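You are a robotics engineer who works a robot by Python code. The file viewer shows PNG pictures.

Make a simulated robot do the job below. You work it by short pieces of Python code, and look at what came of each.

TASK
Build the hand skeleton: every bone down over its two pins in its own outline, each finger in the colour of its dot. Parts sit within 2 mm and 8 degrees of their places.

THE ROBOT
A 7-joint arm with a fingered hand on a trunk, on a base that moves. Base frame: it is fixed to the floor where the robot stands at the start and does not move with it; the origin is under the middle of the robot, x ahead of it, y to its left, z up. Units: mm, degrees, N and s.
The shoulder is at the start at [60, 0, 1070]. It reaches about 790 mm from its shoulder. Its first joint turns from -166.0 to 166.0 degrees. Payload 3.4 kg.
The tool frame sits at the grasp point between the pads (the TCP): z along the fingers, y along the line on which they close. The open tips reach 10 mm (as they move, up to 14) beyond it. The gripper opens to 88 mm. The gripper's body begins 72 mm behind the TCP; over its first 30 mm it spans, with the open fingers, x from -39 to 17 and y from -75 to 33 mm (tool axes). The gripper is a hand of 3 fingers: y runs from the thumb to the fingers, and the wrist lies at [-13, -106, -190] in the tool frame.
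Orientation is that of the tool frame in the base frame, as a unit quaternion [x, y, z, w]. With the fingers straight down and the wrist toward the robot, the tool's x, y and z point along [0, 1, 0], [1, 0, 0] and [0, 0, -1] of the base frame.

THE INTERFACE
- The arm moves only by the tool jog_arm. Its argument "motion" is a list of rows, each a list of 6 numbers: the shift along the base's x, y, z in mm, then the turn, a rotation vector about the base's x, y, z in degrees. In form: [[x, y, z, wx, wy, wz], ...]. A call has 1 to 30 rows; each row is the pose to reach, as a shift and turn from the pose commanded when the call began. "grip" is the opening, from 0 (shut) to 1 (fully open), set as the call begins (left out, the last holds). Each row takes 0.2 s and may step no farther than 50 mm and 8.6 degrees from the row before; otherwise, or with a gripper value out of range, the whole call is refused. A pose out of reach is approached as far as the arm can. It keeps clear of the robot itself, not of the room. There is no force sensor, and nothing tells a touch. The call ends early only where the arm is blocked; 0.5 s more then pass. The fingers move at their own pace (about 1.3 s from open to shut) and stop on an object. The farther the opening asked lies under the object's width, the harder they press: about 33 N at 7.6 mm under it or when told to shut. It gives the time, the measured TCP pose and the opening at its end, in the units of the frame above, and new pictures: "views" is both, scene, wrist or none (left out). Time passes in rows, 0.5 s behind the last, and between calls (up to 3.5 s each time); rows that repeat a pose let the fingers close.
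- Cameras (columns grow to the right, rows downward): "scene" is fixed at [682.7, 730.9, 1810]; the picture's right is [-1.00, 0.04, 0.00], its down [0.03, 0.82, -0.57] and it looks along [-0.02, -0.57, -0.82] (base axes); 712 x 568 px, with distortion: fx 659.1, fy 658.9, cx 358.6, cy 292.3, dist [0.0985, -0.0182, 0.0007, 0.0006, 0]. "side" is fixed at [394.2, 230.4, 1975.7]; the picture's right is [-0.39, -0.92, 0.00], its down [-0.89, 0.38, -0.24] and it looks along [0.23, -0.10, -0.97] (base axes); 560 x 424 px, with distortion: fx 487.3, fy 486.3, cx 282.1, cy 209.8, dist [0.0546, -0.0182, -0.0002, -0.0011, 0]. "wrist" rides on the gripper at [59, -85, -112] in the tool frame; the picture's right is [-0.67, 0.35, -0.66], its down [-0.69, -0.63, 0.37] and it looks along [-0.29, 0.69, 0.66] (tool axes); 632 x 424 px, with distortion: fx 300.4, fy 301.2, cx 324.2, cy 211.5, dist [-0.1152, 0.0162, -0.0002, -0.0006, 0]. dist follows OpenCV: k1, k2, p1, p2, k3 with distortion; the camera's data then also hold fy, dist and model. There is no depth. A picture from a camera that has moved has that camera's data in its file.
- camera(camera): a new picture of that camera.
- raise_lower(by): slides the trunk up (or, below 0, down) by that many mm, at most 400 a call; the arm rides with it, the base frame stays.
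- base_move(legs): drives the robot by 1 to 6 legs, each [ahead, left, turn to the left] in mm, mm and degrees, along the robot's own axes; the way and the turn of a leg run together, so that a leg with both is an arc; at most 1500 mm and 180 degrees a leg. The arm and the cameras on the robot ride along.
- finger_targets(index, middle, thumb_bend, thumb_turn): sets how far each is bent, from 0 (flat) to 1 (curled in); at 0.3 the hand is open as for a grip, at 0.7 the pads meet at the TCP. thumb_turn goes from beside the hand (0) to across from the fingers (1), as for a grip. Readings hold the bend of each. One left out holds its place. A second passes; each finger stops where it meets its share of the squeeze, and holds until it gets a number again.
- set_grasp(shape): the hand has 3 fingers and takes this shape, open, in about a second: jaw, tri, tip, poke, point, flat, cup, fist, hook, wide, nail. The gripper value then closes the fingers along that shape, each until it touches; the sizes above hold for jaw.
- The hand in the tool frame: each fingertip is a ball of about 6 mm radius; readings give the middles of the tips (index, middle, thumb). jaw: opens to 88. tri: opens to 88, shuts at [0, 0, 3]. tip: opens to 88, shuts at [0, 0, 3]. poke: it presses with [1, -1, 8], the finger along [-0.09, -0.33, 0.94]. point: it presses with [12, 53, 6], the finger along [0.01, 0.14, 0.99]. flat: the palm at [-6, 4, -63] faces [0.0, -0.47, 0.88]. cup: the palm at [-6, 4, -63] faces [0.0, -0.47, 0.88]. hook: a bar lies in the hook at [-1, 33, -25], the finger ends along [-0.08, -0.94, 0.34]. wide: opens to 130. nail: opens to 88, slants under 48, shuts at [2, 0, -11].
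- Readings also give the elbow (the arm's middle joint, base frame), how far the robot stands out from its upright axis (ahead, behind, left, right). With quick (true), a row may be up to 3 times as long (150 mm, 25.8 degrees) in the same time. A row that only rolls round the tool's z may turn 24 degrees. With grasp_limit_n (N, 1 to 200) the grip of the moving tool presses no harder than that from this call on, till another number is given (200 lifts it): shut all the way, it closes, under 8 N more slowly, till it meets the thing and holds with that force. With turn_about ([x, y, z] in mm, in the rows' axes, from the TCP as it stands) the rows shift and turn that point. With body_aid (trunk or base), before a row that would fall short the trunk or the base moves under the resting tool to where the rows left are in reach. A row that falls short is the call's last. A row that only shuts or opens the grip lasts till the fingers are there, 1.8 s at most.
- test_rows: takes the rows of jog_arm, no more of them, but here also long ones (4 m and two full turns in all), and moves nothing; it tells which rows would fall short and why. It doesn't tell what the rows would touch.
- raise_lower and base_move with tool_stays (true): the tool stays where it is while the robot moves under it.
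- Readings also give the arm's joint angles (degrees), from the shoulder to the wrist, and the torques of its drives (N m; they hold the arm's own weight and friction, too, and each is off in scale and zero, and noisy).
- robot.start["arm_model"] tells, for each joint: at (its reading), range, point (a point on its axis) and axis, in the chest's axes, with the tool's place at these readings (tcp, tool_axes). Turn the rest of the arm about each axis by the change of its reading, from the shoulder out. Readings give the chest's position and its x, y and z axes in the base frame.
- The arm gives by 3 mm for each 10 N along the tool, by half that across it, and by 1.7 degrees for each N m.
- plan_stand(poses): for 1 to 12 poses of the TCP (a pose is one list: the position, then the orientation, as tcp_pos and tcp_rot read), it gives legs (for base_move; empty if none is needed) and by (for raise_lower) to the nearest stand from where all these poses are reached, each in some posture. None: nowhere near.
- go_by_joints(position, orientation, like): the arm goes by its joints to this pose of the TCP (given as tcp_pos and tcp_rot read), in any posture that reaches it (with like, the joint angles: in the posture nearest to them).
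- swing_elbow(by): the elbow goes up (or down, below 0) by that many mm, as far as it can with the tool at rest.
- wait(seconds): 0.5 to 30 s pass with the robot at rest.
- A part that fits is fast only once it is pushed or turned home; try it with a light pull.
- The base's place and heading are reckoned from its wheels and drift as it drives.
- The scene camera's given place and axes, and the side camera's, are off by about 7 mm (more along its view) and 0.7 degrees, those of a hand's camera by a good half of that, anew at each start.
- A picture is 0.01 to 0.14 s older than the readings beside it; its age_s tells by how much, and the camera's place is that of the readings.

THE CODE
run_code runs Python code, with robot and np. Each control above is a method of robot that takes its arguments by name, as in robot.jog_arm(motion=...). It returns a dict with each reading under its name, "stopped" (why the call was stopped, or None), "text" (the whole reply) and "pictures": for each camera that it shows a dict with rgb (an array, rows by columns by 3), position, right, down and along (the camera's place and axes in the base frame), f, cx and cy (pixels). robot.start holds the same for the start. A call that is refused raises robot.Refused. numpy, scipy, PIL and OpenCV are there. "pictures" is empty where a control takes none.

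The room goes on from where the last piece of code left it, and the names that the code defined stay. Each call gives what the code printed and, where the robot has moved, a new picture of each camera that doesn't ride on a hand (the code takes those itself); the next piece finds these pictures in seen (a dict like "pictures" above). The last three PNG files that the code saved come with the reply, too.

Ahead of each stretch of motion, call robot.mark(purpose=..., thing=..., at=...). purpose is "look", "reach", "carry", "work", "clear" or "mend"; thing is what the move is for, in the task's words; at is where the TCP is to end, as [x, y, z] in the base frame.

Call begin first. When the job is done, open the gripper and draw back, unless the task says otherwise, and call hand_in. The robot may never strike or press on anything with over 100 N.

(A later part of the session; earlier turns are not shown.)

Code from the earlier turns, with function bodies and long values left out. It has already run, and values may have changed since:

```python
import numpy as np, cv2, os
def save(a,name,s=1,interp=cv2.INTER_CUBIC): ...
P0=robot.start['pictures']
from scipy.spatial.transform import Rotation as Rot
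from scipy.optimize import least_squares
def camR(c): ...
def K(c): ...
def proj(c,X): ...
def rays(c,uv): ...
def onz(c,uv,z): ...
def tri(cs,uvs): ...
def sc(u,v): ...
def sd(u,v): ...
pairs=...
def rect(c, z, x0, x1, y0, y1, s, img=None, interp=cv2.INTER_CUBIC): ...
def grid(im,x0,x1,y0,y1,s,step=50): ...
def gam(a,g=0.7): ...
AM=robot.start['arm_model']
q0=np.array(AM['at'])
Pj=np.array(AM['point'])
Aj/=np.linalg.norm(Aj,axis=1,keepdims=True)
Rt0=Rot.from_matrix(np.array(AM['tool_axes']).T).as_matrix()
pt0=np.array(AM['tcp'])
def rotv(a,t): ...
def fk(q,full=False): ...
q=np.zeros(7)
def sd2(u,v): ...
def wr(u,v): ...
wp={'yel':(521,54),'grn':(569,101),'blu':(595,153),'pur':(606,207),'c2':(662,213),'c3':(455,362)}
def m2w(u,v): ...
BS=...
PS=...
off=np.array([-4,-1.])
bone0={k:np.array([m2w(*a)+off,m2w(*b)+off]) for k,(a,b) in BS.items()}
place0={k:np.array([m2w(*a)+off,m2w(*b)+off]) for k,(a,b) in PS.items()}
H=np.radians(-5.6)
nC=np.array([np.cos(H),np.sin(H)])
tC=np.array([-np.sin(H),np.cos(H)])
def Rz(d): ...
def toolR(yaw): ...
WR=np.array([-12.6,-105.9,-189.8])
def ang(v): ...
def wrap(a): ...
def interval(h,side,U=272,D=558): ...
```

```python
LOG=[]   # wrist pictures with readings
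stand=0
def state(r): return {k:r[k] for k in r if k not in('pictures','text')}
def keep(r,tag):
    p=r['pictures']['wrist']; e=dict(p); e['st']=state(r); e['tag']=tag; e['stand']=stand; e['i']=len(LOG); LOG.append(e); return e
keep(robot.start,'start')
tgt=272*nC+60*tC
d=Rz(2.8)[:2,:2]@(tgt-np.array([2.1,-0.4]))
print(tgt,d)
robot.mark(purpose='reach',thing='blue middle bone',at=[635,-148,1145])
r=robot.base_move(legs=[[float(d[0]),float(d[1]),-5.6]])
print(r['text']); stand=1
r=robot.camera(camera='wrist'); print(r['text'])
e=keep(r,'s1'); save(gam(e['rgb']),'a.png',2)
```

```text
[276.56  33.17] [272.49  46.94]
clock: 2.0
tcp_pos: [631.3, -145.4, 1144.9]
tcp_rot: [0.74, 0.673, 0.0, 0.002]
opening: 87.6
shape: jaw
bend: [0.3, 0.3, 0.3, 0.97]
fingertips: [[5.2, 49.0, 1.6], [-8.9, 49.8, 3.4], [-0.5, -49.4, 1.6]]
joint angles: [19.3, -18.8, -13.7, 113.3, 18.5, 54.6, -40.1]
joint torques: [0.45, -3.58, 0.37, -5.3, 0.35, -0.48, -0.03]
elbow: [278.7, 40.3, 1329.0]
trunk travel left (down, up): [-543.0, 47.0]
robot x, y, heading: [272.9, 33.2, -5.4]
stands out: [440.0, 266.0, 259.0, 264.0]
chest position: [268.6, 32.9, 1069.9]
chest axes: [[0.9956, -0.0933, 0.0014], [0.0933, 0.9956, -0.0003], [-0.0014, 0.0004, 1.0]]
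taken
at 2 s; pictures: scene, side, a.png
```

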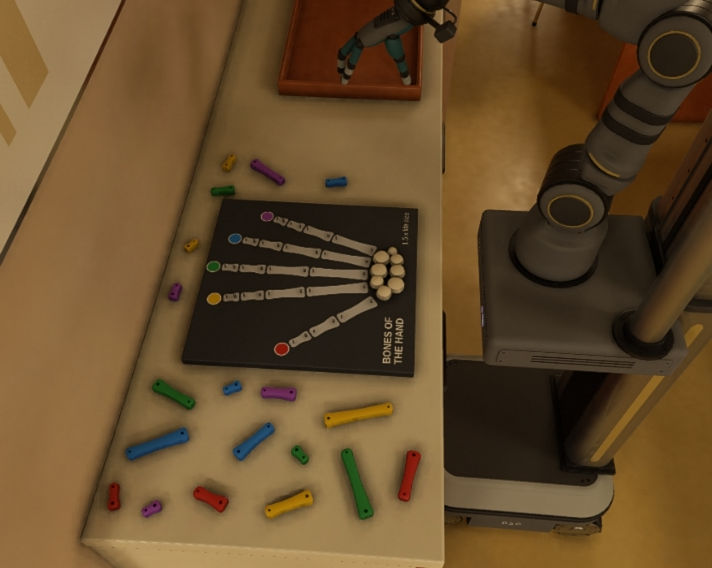

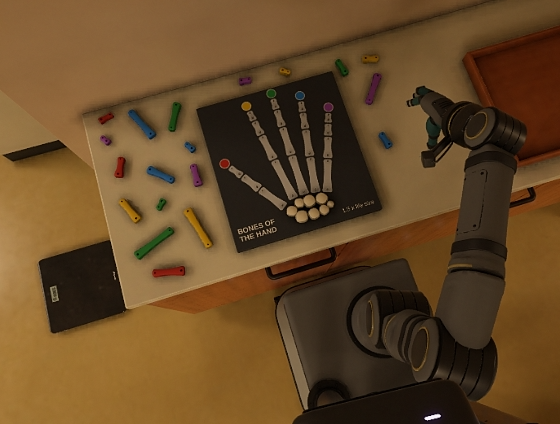

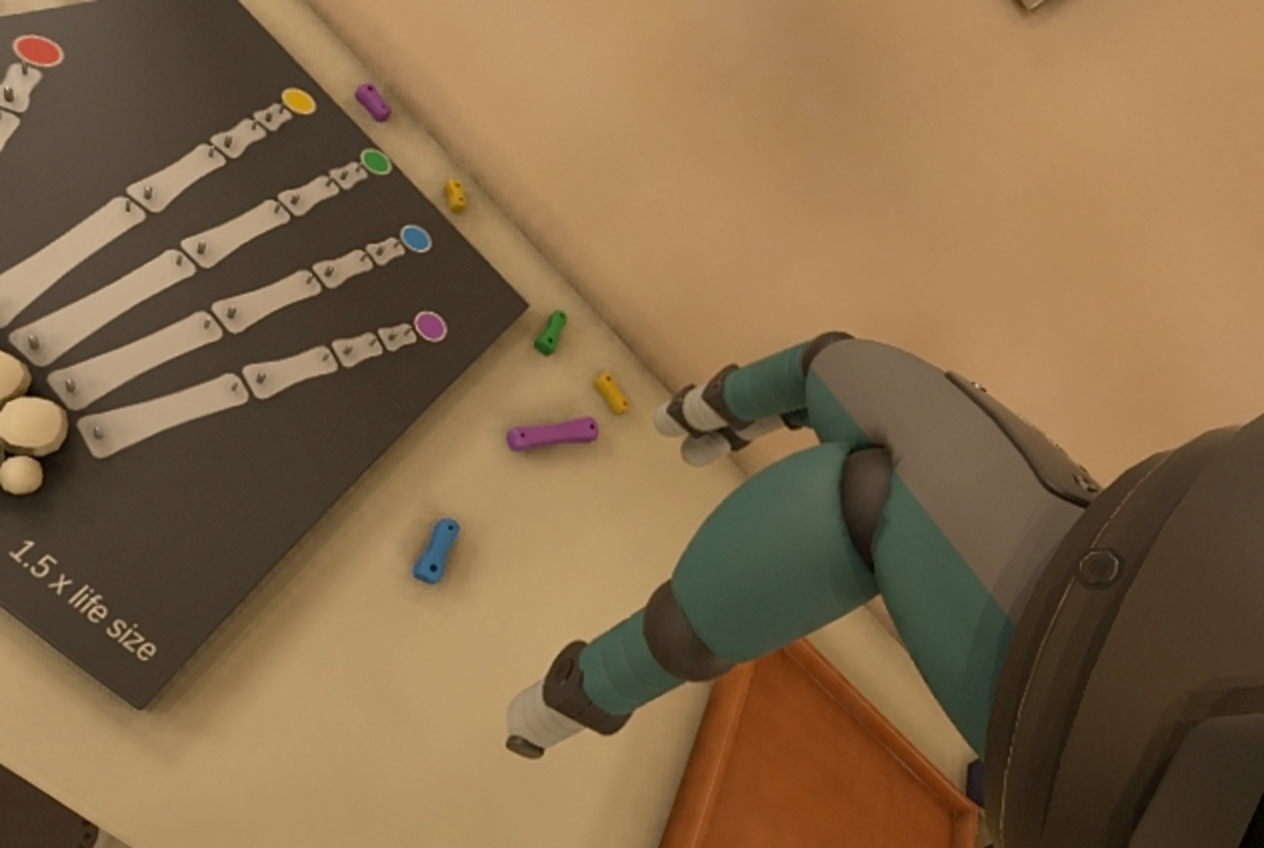

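```python
print(r.keys()); print({k:v for k,v in e.items() if k not in('rgb',)})
CP=np.array([59,-85,-112.])
c=P0['wrist']; Rt=Rot.from_quat(robot.start['tcp_rot']).as_matrix(); pt=np.array(robot.start['tcp_pos'])
print('cam in tool',Rt.T@(c['position']-pt)); print(camR(c)@Rt)
ctool=dict(c); Rct=camR(c)@Rt
ctool.update(position=Rt.T@(c['position']-pt),right=Rct[0],down=Rct[1],along=Rct[2])
im=cv2.resize(gam(e['rgb']),None,fx=4,fy=4,interpolation=cv2.INTER_CUBIC)
for t in robot.start['fingertips']:
    uv=proj(ctool,t)[0]; dist=np.linalg.norm(np.array(t)-ctool['position'])
    cv2.circle(im,tuple(((uv+.5)*4-.5).round().astype(int)),int(4*6*300/dist),(255,0,0),1)
save(im[600:1600,900:1900],'a.png')
def rows_between(p0,R0,p1,R1,n):
    rv=Rot.from_matrix(R1@R0.T).as_rotvec(degrees=True)
    return [list(map(float,np.r_[(p1-p0)*s,rv*s])) for s in np.linspace(0,1,n+1)[1:]]
t=robot.test_rows(motion=rows_between(np.array([631.3,-145.4,1144.9]),toolR(-5.4),np.array([702,-162,915.]),toolR(-84),10)); print(t['text'])
```

```text
dict_keys(['stopped', 'text', 'taken', 'pictures'])
{'position': array([ 551.5,  -78.9, 1255.4]), 'right': array([ 0.28, -0.7 ,  0.66]), 'down': array([-0.69, -0.62, -0.37]), 'along': array([ 0.67, -0.35, -0.66]), 'f': 300.4, 'cx': 324.2, 'cy': 211.5, 'fy': 301.2, 'dist': array([-0.12,  0.02, -0.  , -0.  ,  0.  ]), 'model': 'radial', 'age_s': 0.02, 'st': {'stopped': None, 'taken': ''}, 'tag': 's1', 'stand': 1, 'i': 1}
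cam in tool [  58.78  -84.78 -110.7 ]
[[-0.67  0.35 -0.66]
 [-0.69 -0.63  0.37]
 [-0.29  0.69  0.66]]
every row is in reach
fingertips at the last pose, as now bent (base frame): [[714.0, -211.0, 913.0], [700.0, -214.0, 912.0], [698.0, -113.0, 914.0]]
at 2 s; pictures: scene, side, a.png
```

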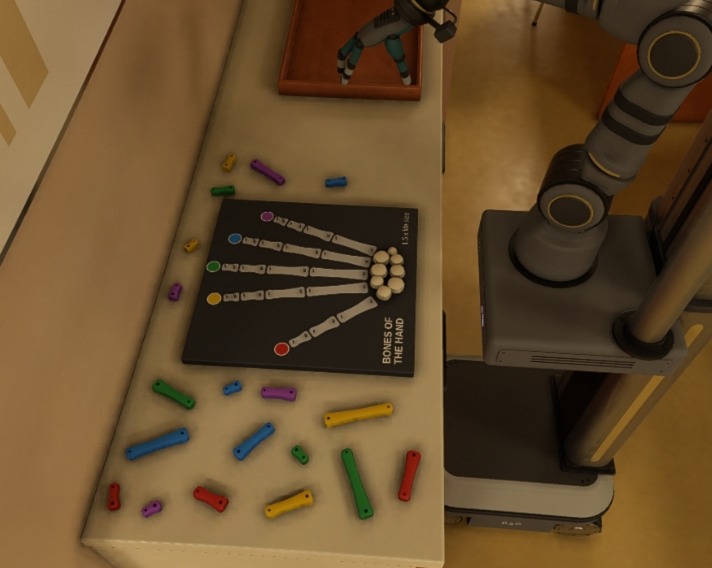

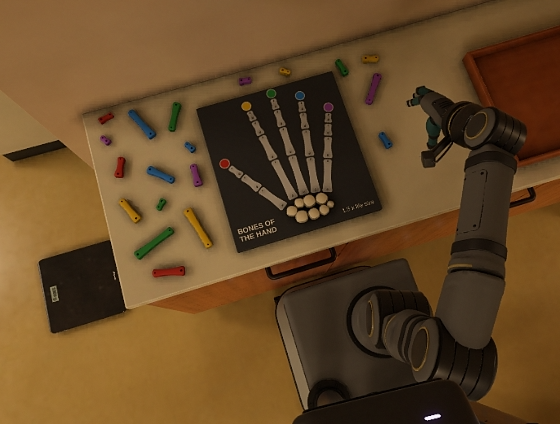

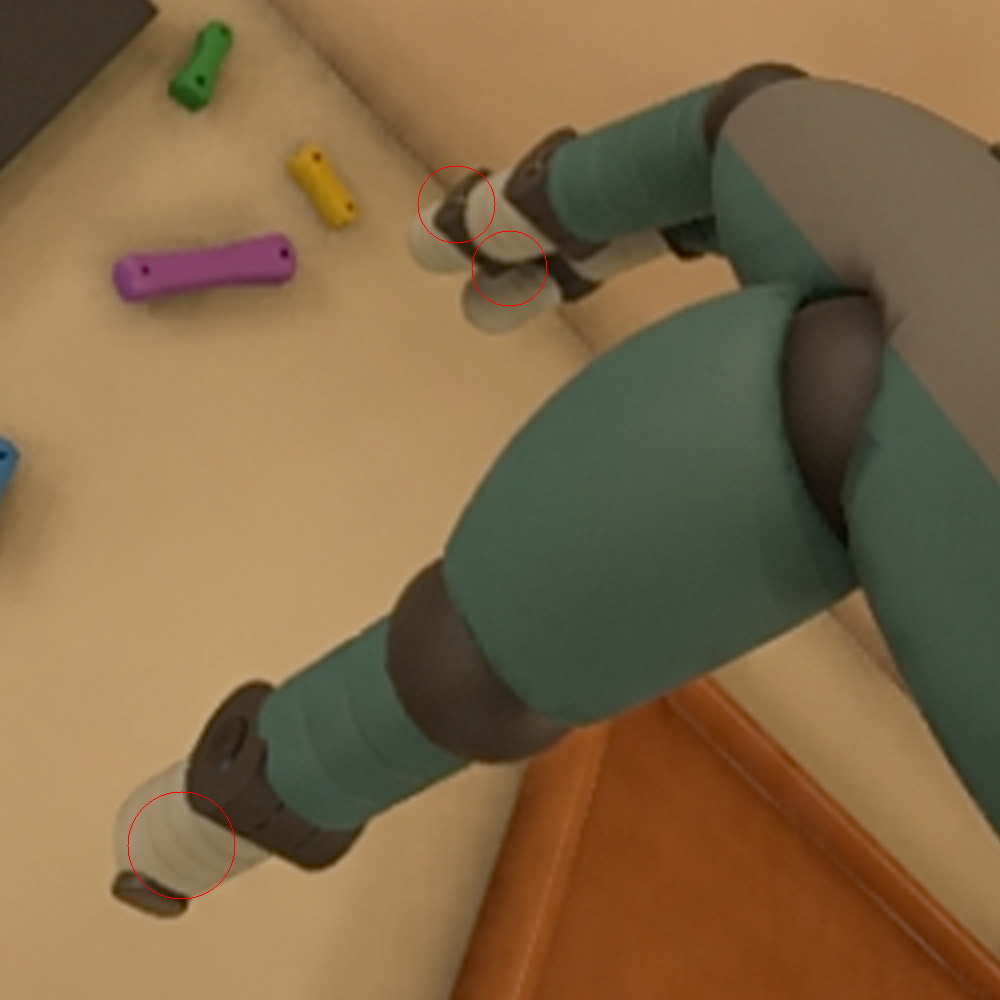

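```python
np.set_printoptions(precision=3,suppress=True,linewidth=170)
class G: pass
S=G()
S.p=np.array([631.3,-145.4,1144.9]); S.R=Rot.from_quat([0.74,0.673,0.0,0.002]).as_matrix()
def tpose(st): return np.array(st['tcp_pos'],float),Rot.from_quat(st['tcp_rot']).as_matrix()
LOG[1]['st']={'tcp_pos':[631.3,-145.4,1144.9],'tcp_rot':[0.74,0.673,0.0,0.002],'fingertips':robot.start['fingertips'],'opening':87.6,'joint angles':robot.start['joint angles']}
def plan_rows(wps,vmax=40.,wmax=8.,ease=True,nmin=1):
    # wps: list of (p,R) after the commanded pose; smooth timing along the polyline
    P=[(S.p,S.R)]+[(np.array(p,float),R) for p,R in wps]
    seg=[max(np.linalg.norm(b[0]-a[0])/vmax,np.degrees(Rot.from_matrix(b[1]@a[1].T).magnitude())/wmax,1e-6) for a,b in zip(P,P[1:])]
    cum=np.r_[0,np.cumsum(seg)]; T=cum[-1]
    if ease and T>1.5:
        n=int(np.ceil(T+1)); w=np.ones(n); w[0]=w[-1]=0.5
    else:
        n=max(int(np.ceil(T)),nmin); w=np.ones(n)
    ss=np.cumsum(w)/w.sum()*T; out=[]
    for s in ss:
        i=min(np.searchsorted(cum,s-1e-9)-1,len(seg)-1); i=max(i,0); f=(s-cum[i])/seg[i]
        a,b=P[i],P[i+1]
        out.append((a[0]+f*(b[0]-a[0]),Rot.from_rotvec(f*Rot.from_matrix(b[1]@a[1].T).as_rotvec()).as_matrix()@a[1]))
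    return out
def torows(poses): return [[float(x) for x in np.r_[p-S.p,Rot.from_matrix(R@S.R.T).as_rotvec(degrees=True)]] for p,R in poses]
def run(poses,grip=None,tag=None,quiet=False,**kw):
    a=dict(motion=torows(poses),**kw)
    if grip is not None: a['grip']=float(grip)
    if tag: a['views']='wrist'
    r=robot.jog_arm(**a); S.r=r
    p,R=tpose(r)
    if r['stopped']: print('STOPPED',r['stopped']); print(r['text']); S.p,S.R=p,R
    else: S.p,S.R=poses[-1]
    if not quiet: print(f"t {r['clock']} tcp {p} err {p-S.p} rot {Rot.from_matrix(R@S.R.T).as_rotvec(degrees=True).round(2)} open {r['opening']} q {r['joint angles']} trunk {r['trunk travel left (down, up)']}")
    if tag: return keep(r,tag)
    return r
def move(wps,grip=None,tag=None,vmax=40.,wmax=8.,nmin=1,**kw): return run(plan_rows(wps,vmax,wmax,nmin=nmin),grip,tag,**kw)
def snap(tag):
    r=robot.camera(camera='wrist'); e=keep(r,tag); e['st']=state(S.r); return e
robot.mark(purpose='reach',thing='blue middle bone',at=[702,-162,910])
e=move([([670,-145,1030],toolR(-35))],grip=34/88,tag='in1')
print(S.r['text'])
e2=snap('in1b'); print(e['position'],e2['position'],np.abs(e['rgb'].astype(int)-e2['rgb']).mean())
p,R=tpose(e['st']); print(R.T@(e['position']-p))
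save(gam(e2['rgb']),'a.png',2)
```

```text
t 4.3 tcp [ 670.  -147.2 1028.5] err [ 0.  -2.2 -1.5] rot [ 0.11 -0.2   0.03] open 33.3 q [32.2, -11.1, 9.8, 128.4, -5.7, 25.9, 11.9] trunk [-543.0, 47.0]
clock: 4.3
tcp_pos: [670.0, -147.2, 1028.5]
tcp_rot: [0.887, 0.462, 0.002, 0.0]
opening: 33.3
shape: jaw
bend: [0.54, 0.54, 0.54, 1.0]
fingertips: [[5.1, 23.5, 4.0], [-9.3, 23.4, 3.2], [0.8, -23.4, 1.8]]
joint angles: [32.2, -11.1, 9.8, 128.4, -5.7, 25.9, 11.9]
joint torques: [0.72, -4.16, -0.46, -5.75, 0.06, -0.57, -0.03]
elbow: [320.3, 40.6, 1332.0]
joints allow a turn about the tool's z of: [150.0, 0.0]
trunk travel left (down, up): [-543.0, 47.0]
robot x, y, heading: [272.7, 33.2, -5.3]
stands out: [460.0, 266.0, 259.0, 264.0]
chest position: [269.6, 34.1, 1069.6]
chest axes: [[0.9956, -0.0932, 0.0005], [0.0932, 0.9956, -0.0004], [-0.0005, 0.0004, 1.0]]
[ 632.8  -48.9 1141.6] [ 632.8  -48.9 1141.6] 2.4244847643499723
[  59.626  -86.619 -113.049]
at 4 s; pictures: scene, side, a.png
```

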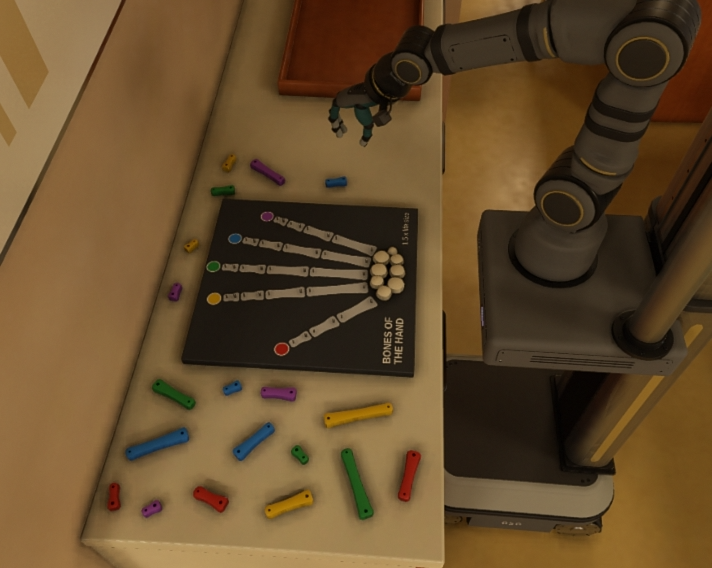

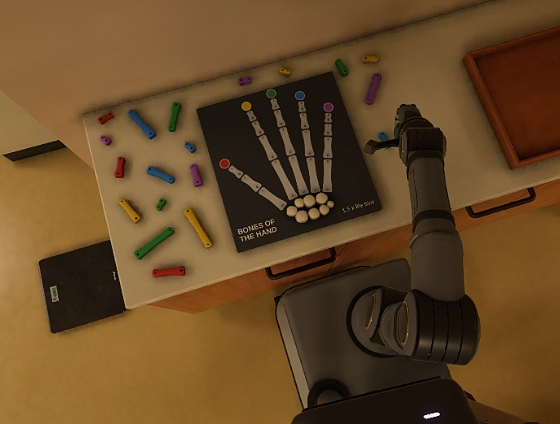

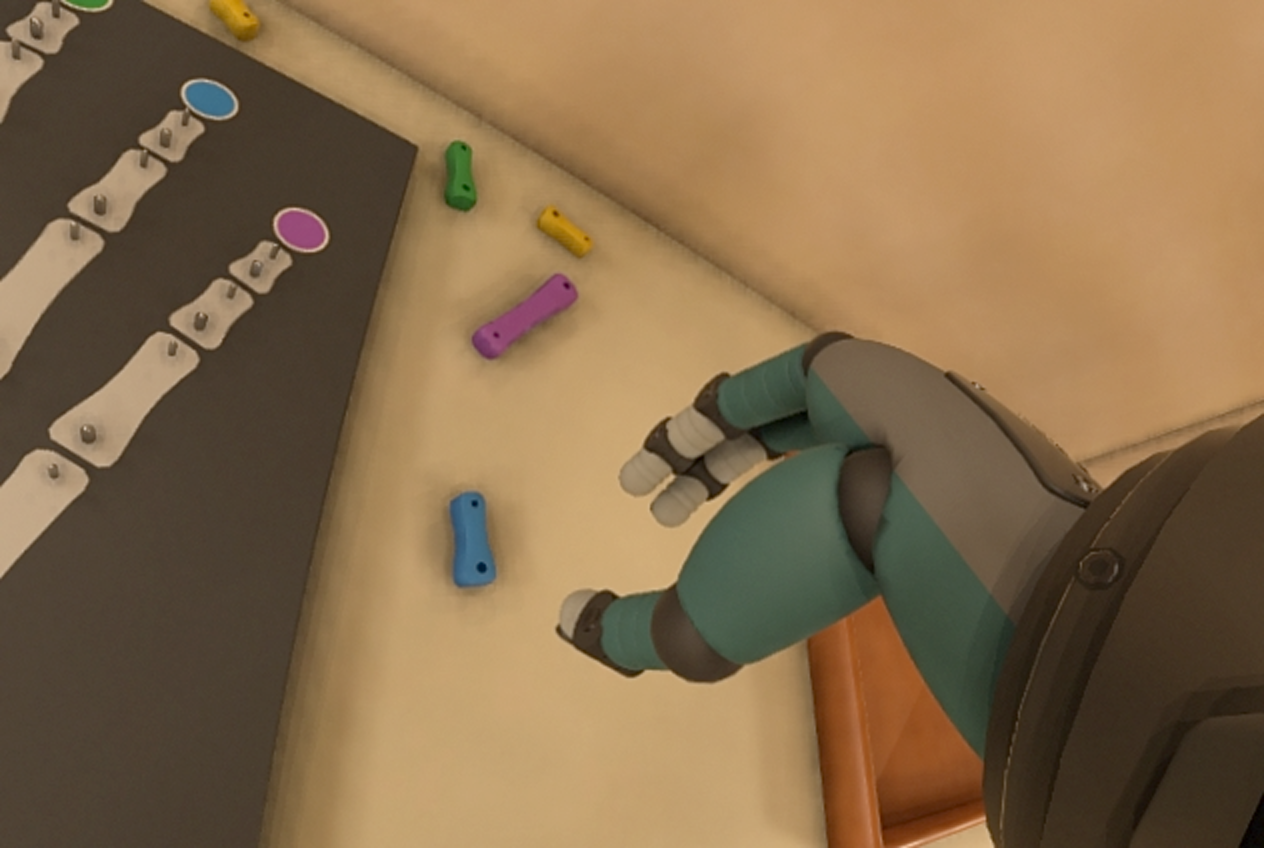

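```python
def avg(e,n=4):
    a=[e['rgb'].astype(np.float32)]
    for i in range(n): a.append(robot.camera(camera='wrist')['pictures']['wrist']['rgb'].astype(np.float32))
    d=[float(np.abs(cv2.blur(x-a[-1],(3,3))).mean()) for x in a[:-1]]
    e['img']=np.mean(a[1:],0); e['cmd']=(S.p.copy(),S.R.copy()); return d
print(avg(LOG[3]))
poses=plan_rows([([702,-162,960],toolR(-84))])
print(robot.test_rows(motion=torows(poses))['text'])
e=run(poses,tag='hovB3'); print(avg(e)); print(S.r['text'])
p,R=tpose(e['st']); print(R.T@(e['position']-p))
def u8(a): return np.clip(a+.5,0,255).astype(np.uint8)
save(gam(u8(e['img'])),'a.png',2)
```

```text
[3.2749531269073486, 2.7119531631469727, 0.5915329456329346, 2.715665102005005]
every row is in reach
fingertips at the last pose, as now bent (base frame): [[711.0, -185.0, 956.0], [697.0, -187.0, 957.0], [701.0, -140.0, 958.0]]
t 6.4 tcp [ 703.  -162.9  961.5] err [ 1.  -0.9  1.5] rot [ 0.34  0.13 -0.04] open 33.3 q [33.5, 14.9, 27.0, 114.5, -54.9, 53.3, 105.6] trunk [-543.0, 47.0]
[1.8862242698669434, 2.2898194789886475, 1.0950711965560913, 6.4990339279174805]
clock: 6.4
tcp_pos: [703.0, -162.9, 961.5]
tcp_rot: [0.999, 0.052, -0.001, -0.003]
opening: 33.3
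shape: jaw
bend: [0.54, 0.54, 0.54, 1.0]
fingertips: [[5.1, 23.5, 4.0], [-9.3, 23.4, 3.2], [0.8, -23.4, 1.8]]
joint angles: [33.5, 14.9, 27.0, 114.5, -54.9, 53.3, 105.6]
joint torques: [0.16, -7.7, 0.31, -5.02, -0.26, 0.07, 0.03]
elbow: [414.4, -21.3, 1315.2]
joints allow a turn about the tool's z of: [130.0, -40.0]
trunk travel left (down, up): [-543.0, 47.0]
robot x, y, heading: [272.7, 33.2, -5.3]
stands out: [504.0, 266.0, 259.0, 264.0]
chest position: [269.9, 34.1, 1069.6]
chest axes: [[0.9956, -0.0932, 0.0003], [0.0932, 0.9956, -0.0004], [-0.0003, 0.0004, 1.0]]
[  57.632  -84.525 -110.484]
at 7 s; pictures: scene, side, a.png
```

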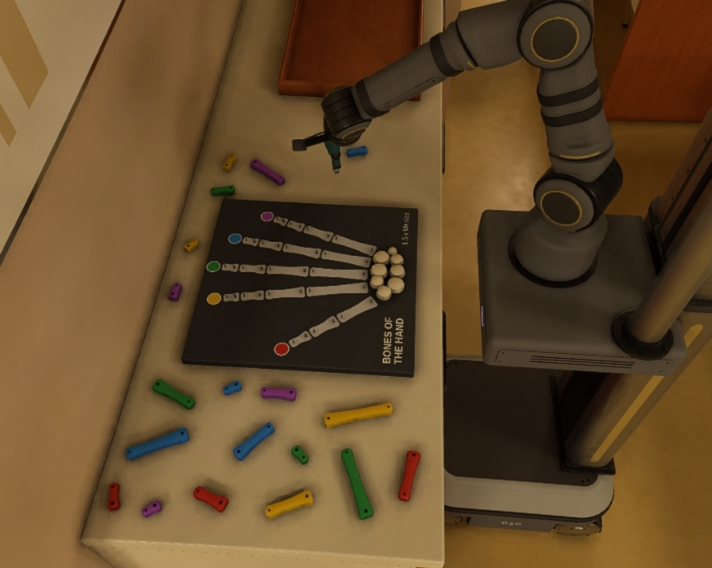

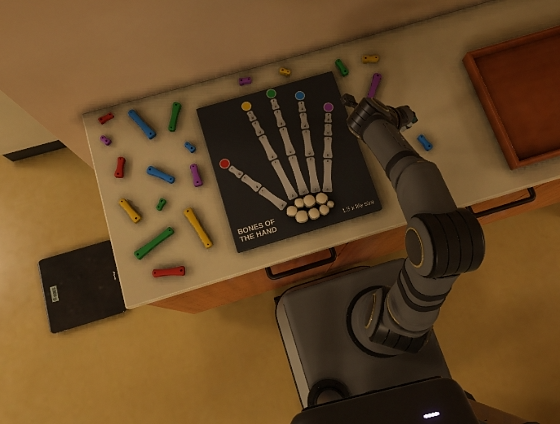

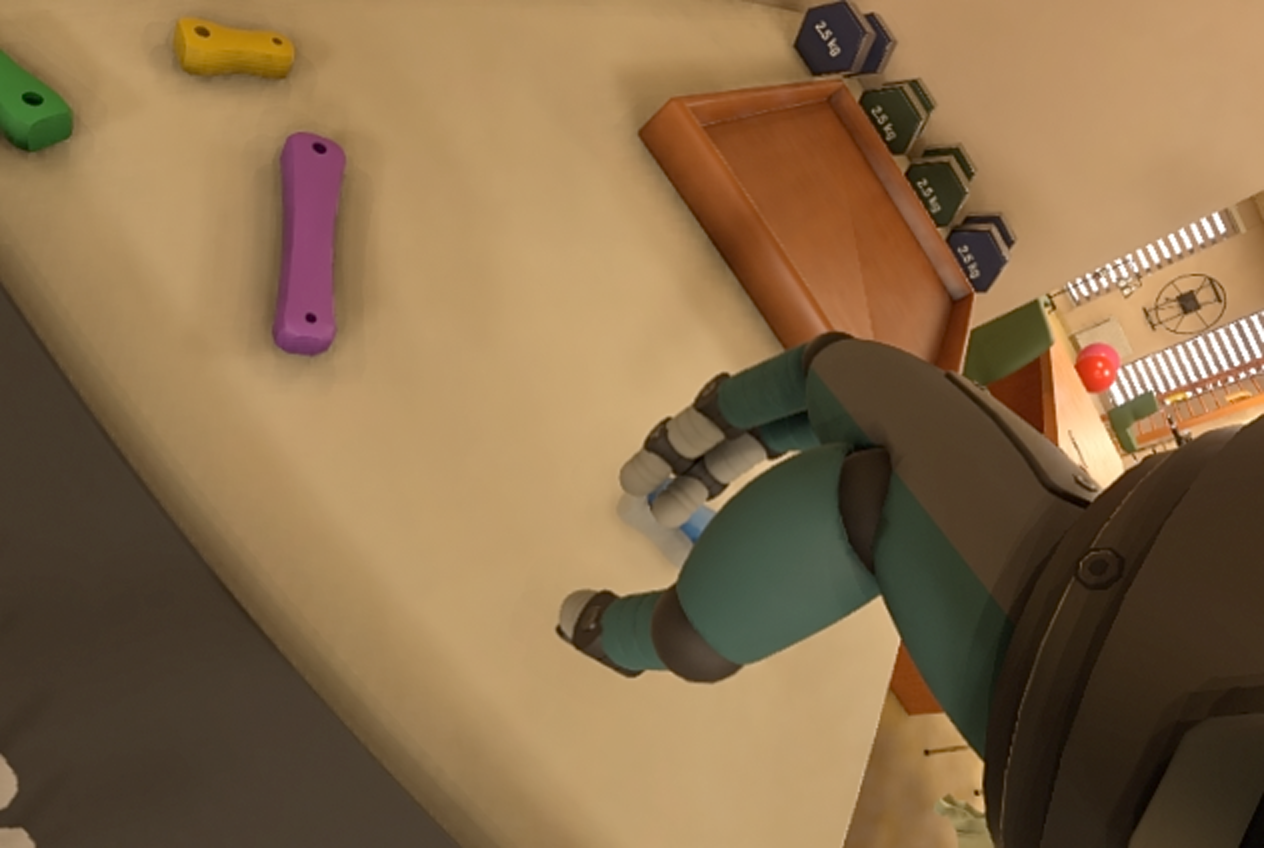

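```python
e5=snap('hovB3b'); print(avg(e5))
save(np.vstack([gam(LOG[4]['rgb']),gam(u8(e5['img']))]),'a.png',1.6)
s1=robot.camera(camera='scene')['pictures']['scene']; s2=robot.camera(camera='side')['pictures']['side']
box=(550,1000,-400,0)
save(np.hstack([grid(gam(rect(s1,911,*box,1.8)),*box,1.8),grid(gam(rect(s2,911,*box,1.8)),*box,1.8)]),'b.png')
```

```text
[4.400477409362793, 4.582299709320068, 4.666899681091309, 7.636026382446289]
at 7 s; pictures: a.png, b.png
```

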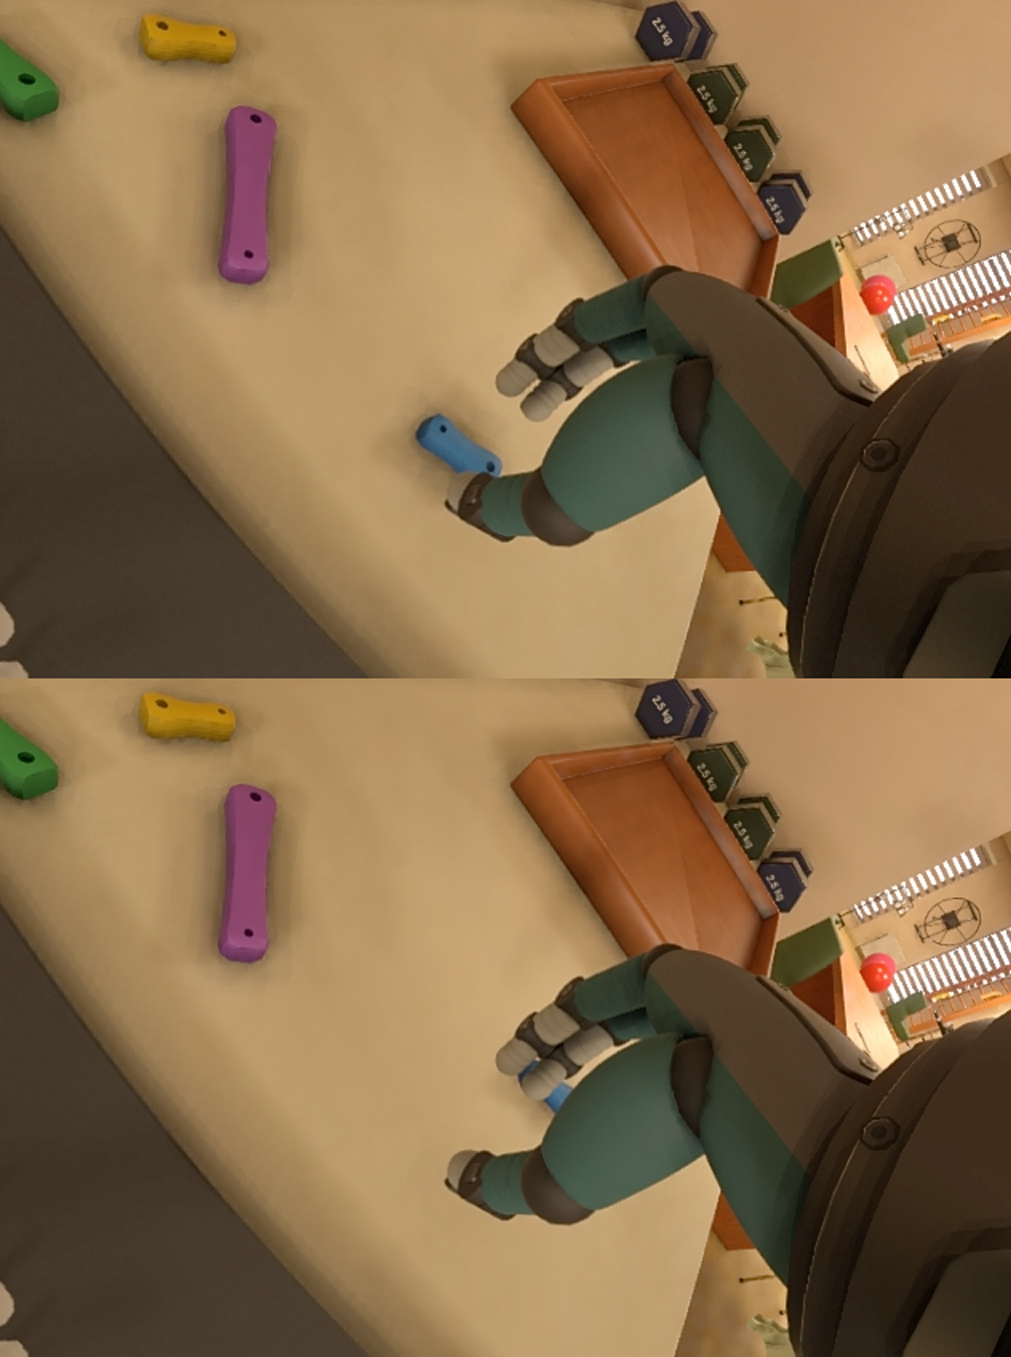

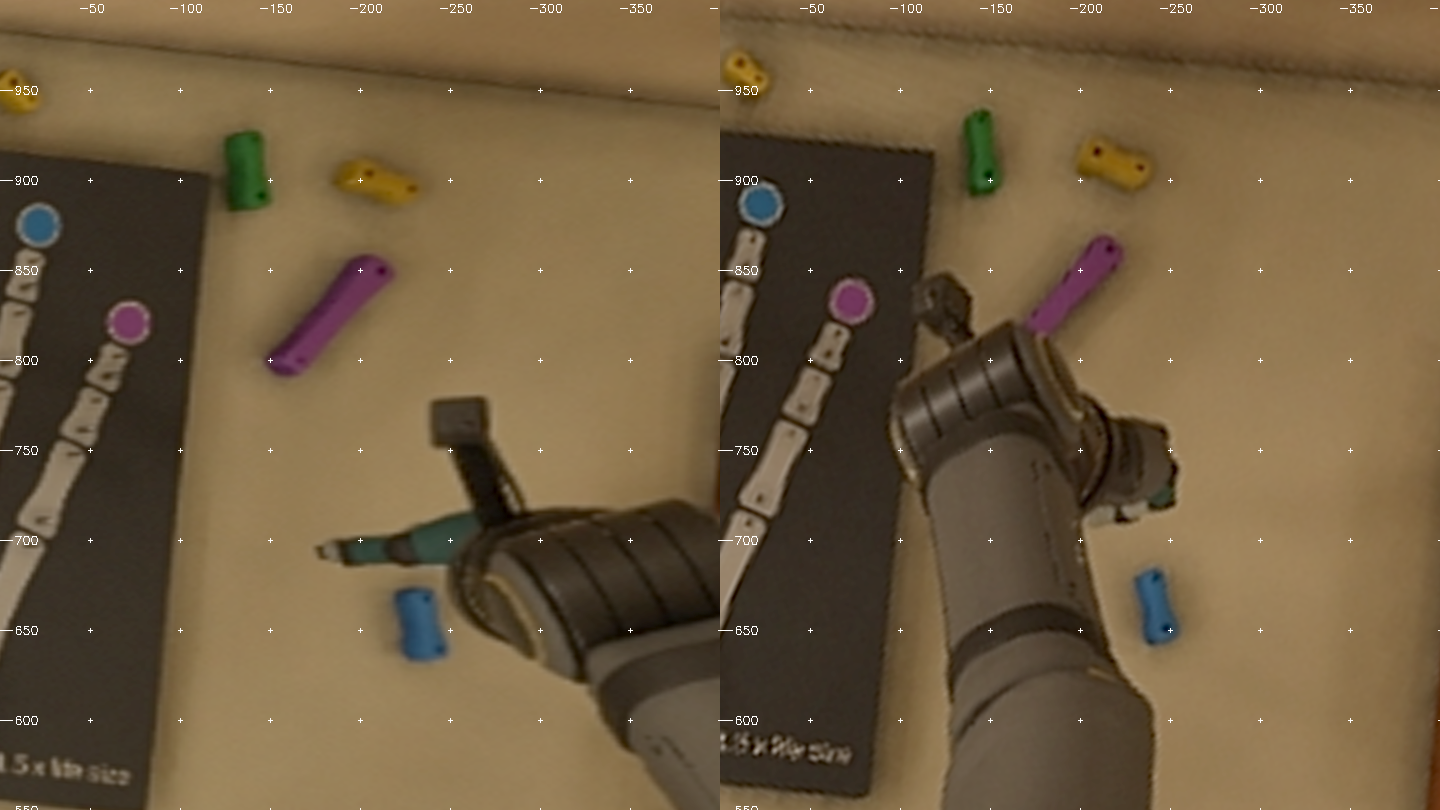

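```python
def IM(e): return u8(e['img']) if 'img' in e else e['rgb']
def crop(e,u0,v0,u1,v1,s,g=0.7): return cv2.resize(gam(IM(e),g)[v0:v1,u0:u1],None,fx=s,fy=s,interpolation=cv2.INTER_LANCZOS4)
save(crop(LOG[5],0,0,200,190,7),'a.png')
save(crop(LOG[3],0,0,180,260,6),'b.png')
save(np.hstack([crop(LOG[4],245,245,325,315,9),crop(LOG[3],200,232,280,302,9)]),'c.png')
```

```text
at 7 s; pictures: a.png, b.png, c.png
```

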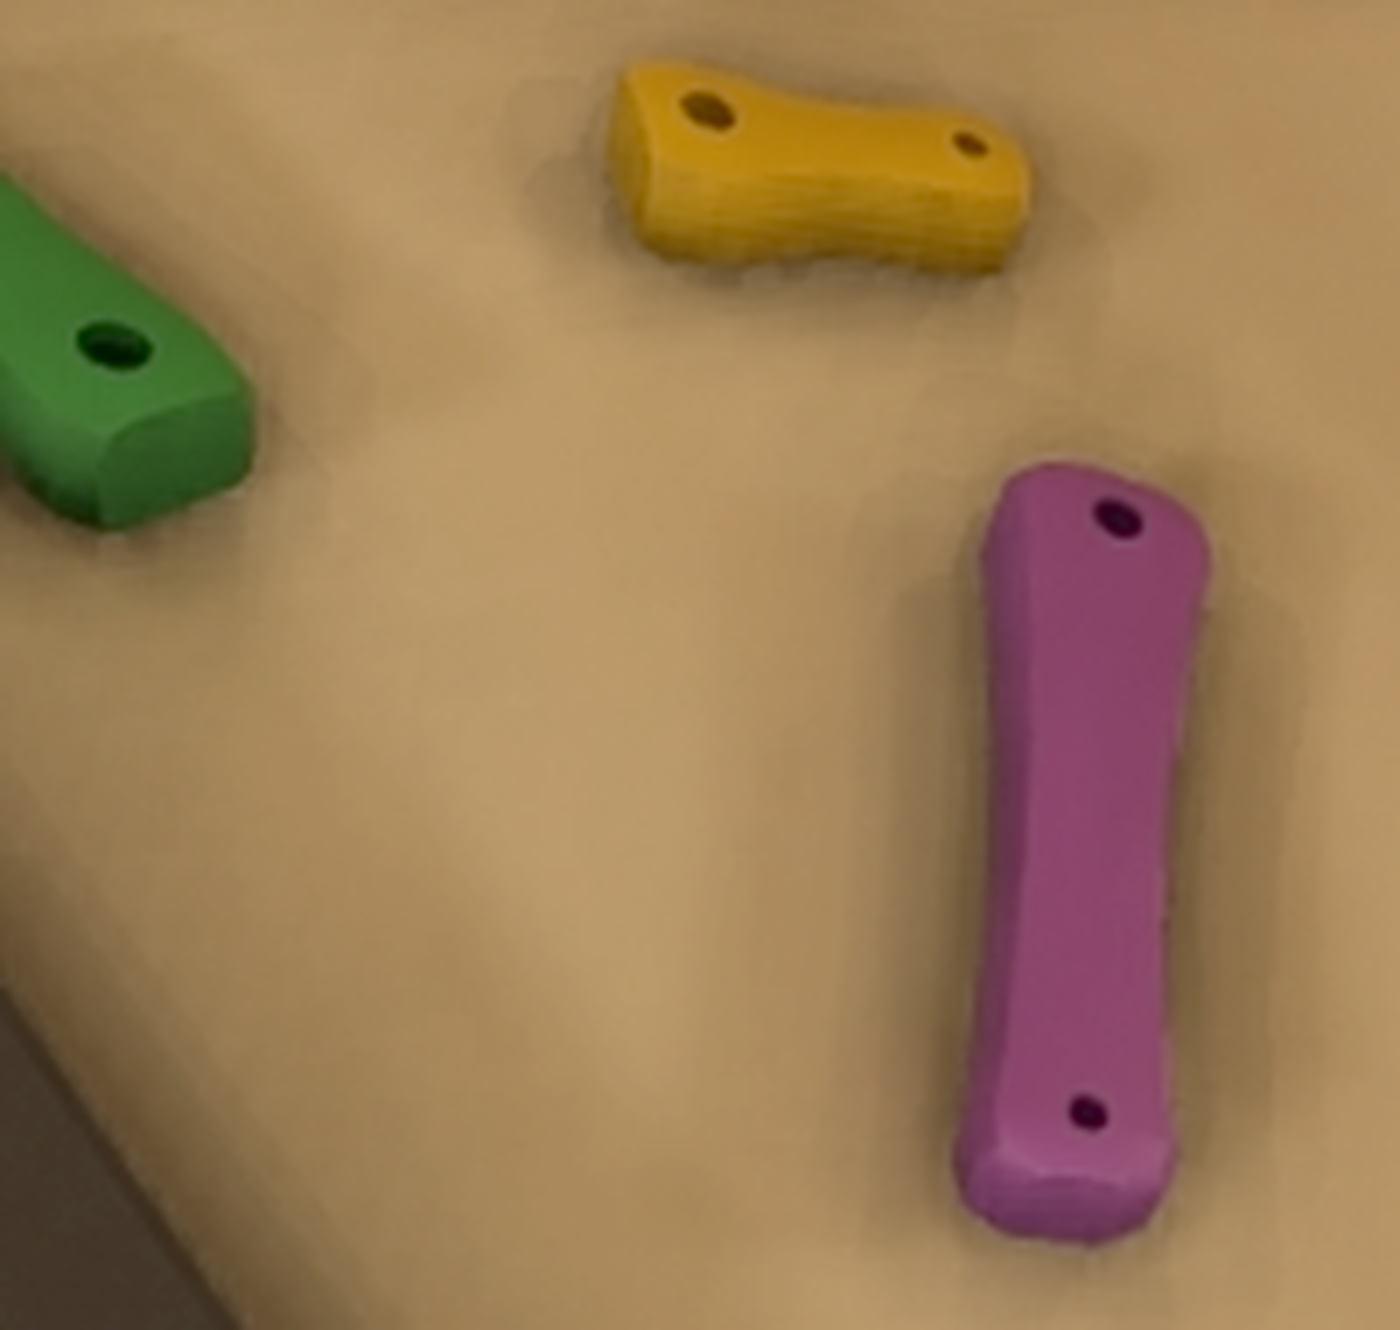

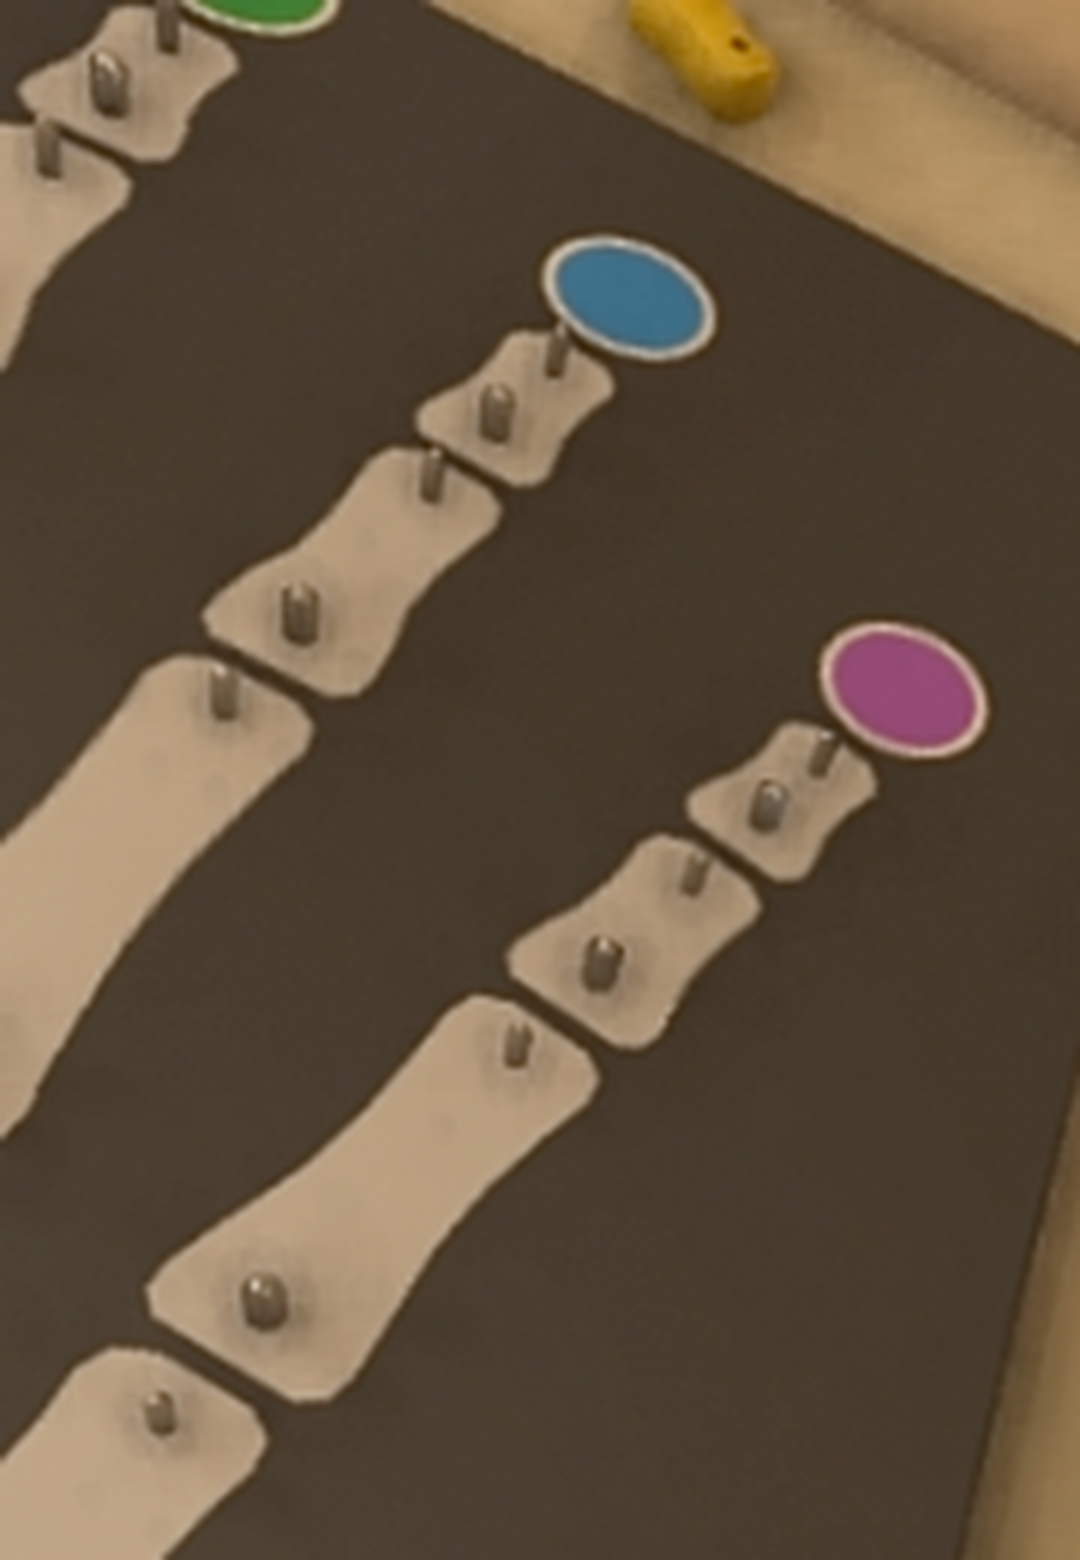

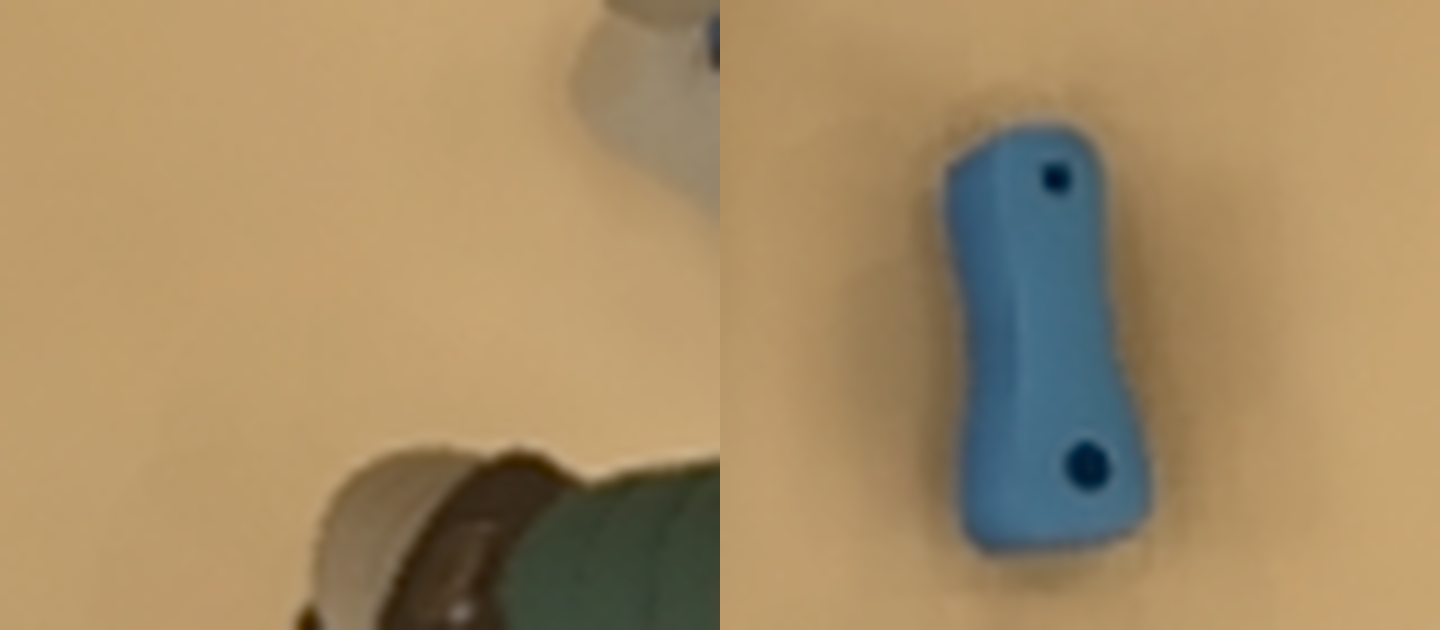

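```python
def FI(e): return e['img'] if 'img' in e else e['rgb'].astype(np.float32)
def blob_dark(img,uv,r=6,show=None):
    # centroid of a dark hole near uv (half-level), in pixels
    s=8; n=int(2*r*s)+1
    u,v=uv
    for it in range(3):
        gx,gy=np.meshgrid(np.linspace(u-r,u+r,n,dtype=np.float32),np.linspace(v-r,v+r,n,dtype=np.float32))
        pa=cv2.remap(img,gx,gy,cv2.INTER_CUBIC,borderMode=cv2.BORDER_REPLICATE)
        g=pa@np.array([.3,.55,.15],np.float32)
        rr=np.hypot(gx-u,gy-v)
        gi=np.where(rr<r*0.55,g,1e9); iy,ix=np.unravel_index(gi.argmin(),g.shape)
        lo=g[iy,ix]; hi=np.median(g[(rr>r*0.6)&(rr<r*0.9)])
        for k in range(2):
            m=(g<(lo+hi)/2).astype(np.uint8); nl,lab=cv2.connectedComponents(m); m=(lab==lab[iy,ix]).astype(np.uint8)
            ring=(cv2.dilate(m,cv2.getStructuringElement(2,(29,29)))>0)&(cv2.dilate(m,cv2.getStructuringElement(2,(17,17)))==0)
            if ring.any(): hi=np.median(g[ring])
            lo=np.percentile(g[m>0],25)
        u,v=float(gx[m>0].mean()),float(gy[m>0].mean())
    if show is not None:
        q=gam(u8(pa)).copy(); cs,_=cv2.findContours(m,0,1); cv2.drawContours(q,cs,-1,(255,255,255),1); show.append(cv2.resize(q,(110,110)))
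    return np.array([u,v]),m.sum()/s/s
def blob_dot(c,uv,z=912.,show=None):
    X=onz(c,uv,z)[0]; s=6
    for it in range(2):
        box=(X[0]-16,X[0]+16,X[1]-16,X[1]+16); pa=rect(c,z,*box,s,img=FI(c)); n=pa.shape[0]
        g=pa@np.array([.3,.55,.15],np.float32)
        th=np.linspace(0,2*np.pi,72,endpoint=False); rs=np.arange(9,14.5,0.1)
        px=(n/2-.5+np.outer(np.cos(th),rs)*s).astype(np.float32); py=(n/2-.5+np.outer(np.sin(th),rs)*s).astype(np.float32)
        pr=cv2.remap(g,px,py,cv2.INTER_LINEAR); dg=-np.gradient(cv2.GaussianBlur(pr,(7,1),1.5),axis=1)
        w=np.clip(dg-0.5*dg.max(1,keepdims=True),0,None); rr=(w*rs).sum(1)/w.sum(1)
        A=np.c_[np.ones(72),np.cos(th),np.sin(th),np.cos(2*th),np.sin(2*th)]
        f=least_squares(lambda x:A@x-rr,np.r_[rr.mean(),0,0,0,0],loss='soft_l1',f_scale=0.1).x
        X=X+np.array([-f[2],-f[1],0])
    if show is not None: show.append(cv2.resize(gam(u8(pa)),(110,110)))
    return proj(c,X)[0],f[0]
def tile(L,n=10):
    L=list(L)
    while len(L)%n: L.append(np.zeros_like(L[0]))
    return np.vstack([np.hstack(L[i:i+n]) for i in range(0,len(L),n)])
def avgcam(name,n=8):
    ps=[robot.camera(camera=name)['pictures'][name] for i in range(n)]
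    c=dict(ps[0]); c['img']=np.mean([p['rgb'].astype(np.float32) for p in ps],0); return c
SC=avgcam('scene'); SD=avgcam('side')
del LOG[4]['img']
OBS={}  # (view, name)->uv
sh=[]
def H_(view,name,uv,r=6):
    c=VIEW(view); p,a=blob_dark(FI(c),uv,r,sh); OBS[(view,name)]=p; print(view,name,p,round(a,1))
def D_(view,name,uv):
    c=VIEW(view); p,a=blob_dot(c,uv,show=sh); OBS[(view,name)]=p; print(view,name,p,round(a,2))
def VIEW(v): return P0[v] if isinstance(v,str) else LOG[v]
for k,nm in zip(['red','yel','grn','blu','pur'],'RYGBP'):
    D_('scene','d'+nm,sc(*pairs[k][0])); D_('side','d'+nm,sd(*pairs[k][1]))
    if k in wp: D_(0,'d'+nm,wr(*wp[k]))
for nm,uv in dict(R=(38,50),Y=(298,101),G=(375,161),B=(415,238),P=(430,326)).items(): D_(1,'d'+nm,wr(*uv))
for nm,uv in dict(B=(209,99),P=(301,230)).items(): D_(3,'d'+nm,wr(*uv))
for nm,uv in dict(P1w=(567,285),P1n=(496,335),G3w=(465,188),G3n=(463,148),Y3w=(556,213),Y3n=(586,241),B3ow=(482,568),B3on=(474,503)).items(): H_(3,nm,wr(*uv),4)
for nm,uv in dict(P1w=(591,423),P1n=(522,435),G3w=(550,340),B3ow=(433,568),B3on=(451,527)).items(): H_(1,nm,wr(*uv),3.5)
for nm,uv in dict(P1w=(319,148),P1n=(310,317),G3w=(32,98),Y3w=(202,31),Y3n=(277,41)).items(): H_(5,nm,wr(*uv),8 if nm[-1]=='w' else 6)
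for v in ['scene','side']:
    for k in ['P1','B3']:
        for j,x in enumerate('wn'):
            if v=='side': uv=proj(P0[v],np.r_[m2w(*BS[k][j]),913])[0]
            else: uv=sc(*{'P1':((556,95),(634,143)),'B3':((821,146),(777,151))}[k][j])
            if x=='w': H_(v,k+('o' if k=='B3' else '')+x,uv,2.6)
save(tile(sh),'a.png')
```

```text
scene dR [281.231 348.562] 12.08
side dR [224.186 163.263] 12.39
scene dY [213.625 298.201] 11.97
side dY [245.839 105.788] 11.76
0 dY [260.979  26.534] 11.6
scene dG [212.945 265.978] 12.14
side dG [270.679  93.069] 12.27
code13:31: RuntimeWarning: invalid value encountered in divide
  w=np.clip(dg-0.5*dg.max(1,keepdims=True),0,None); rr=(w*rs).sum(1)/w.sum(1)
Traceback (most recent call last):
  File "code13", line 55, in <module>
    if k in wp: D_(0,'d'+nm,wr(*wp[k]))
                ~~^^^^^^^^^^^^^^^^^^^^^
  File "code13", line 51, in D_
    c=VIEW(view); p,a=blob_dot(c,uv,show=sh); OBS[(view,name)]=p; print(view,name,p,round(a,2))
                      ~~~~~~~~^^^^^^^^^^^^^^
  File "code13", line 33, in blob_dot
    f=least_squares(lambda x:A@x-rr,np.r_[rr.mean(),0,0,0,0],loss='soft_l1',f_scale=0.1).x
      ~~~~~~~~~~~~~^^^^^^^^^^^^^^^^^^^^^^^^^^^^^^^^^^^^^^^^^^^^^^^^^^^^^^^^^^^^^^^^^^^^^
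ValueError: Initial guess is outside of provided bounds
at 7 s; pictures: none, as the robot has not moved
```

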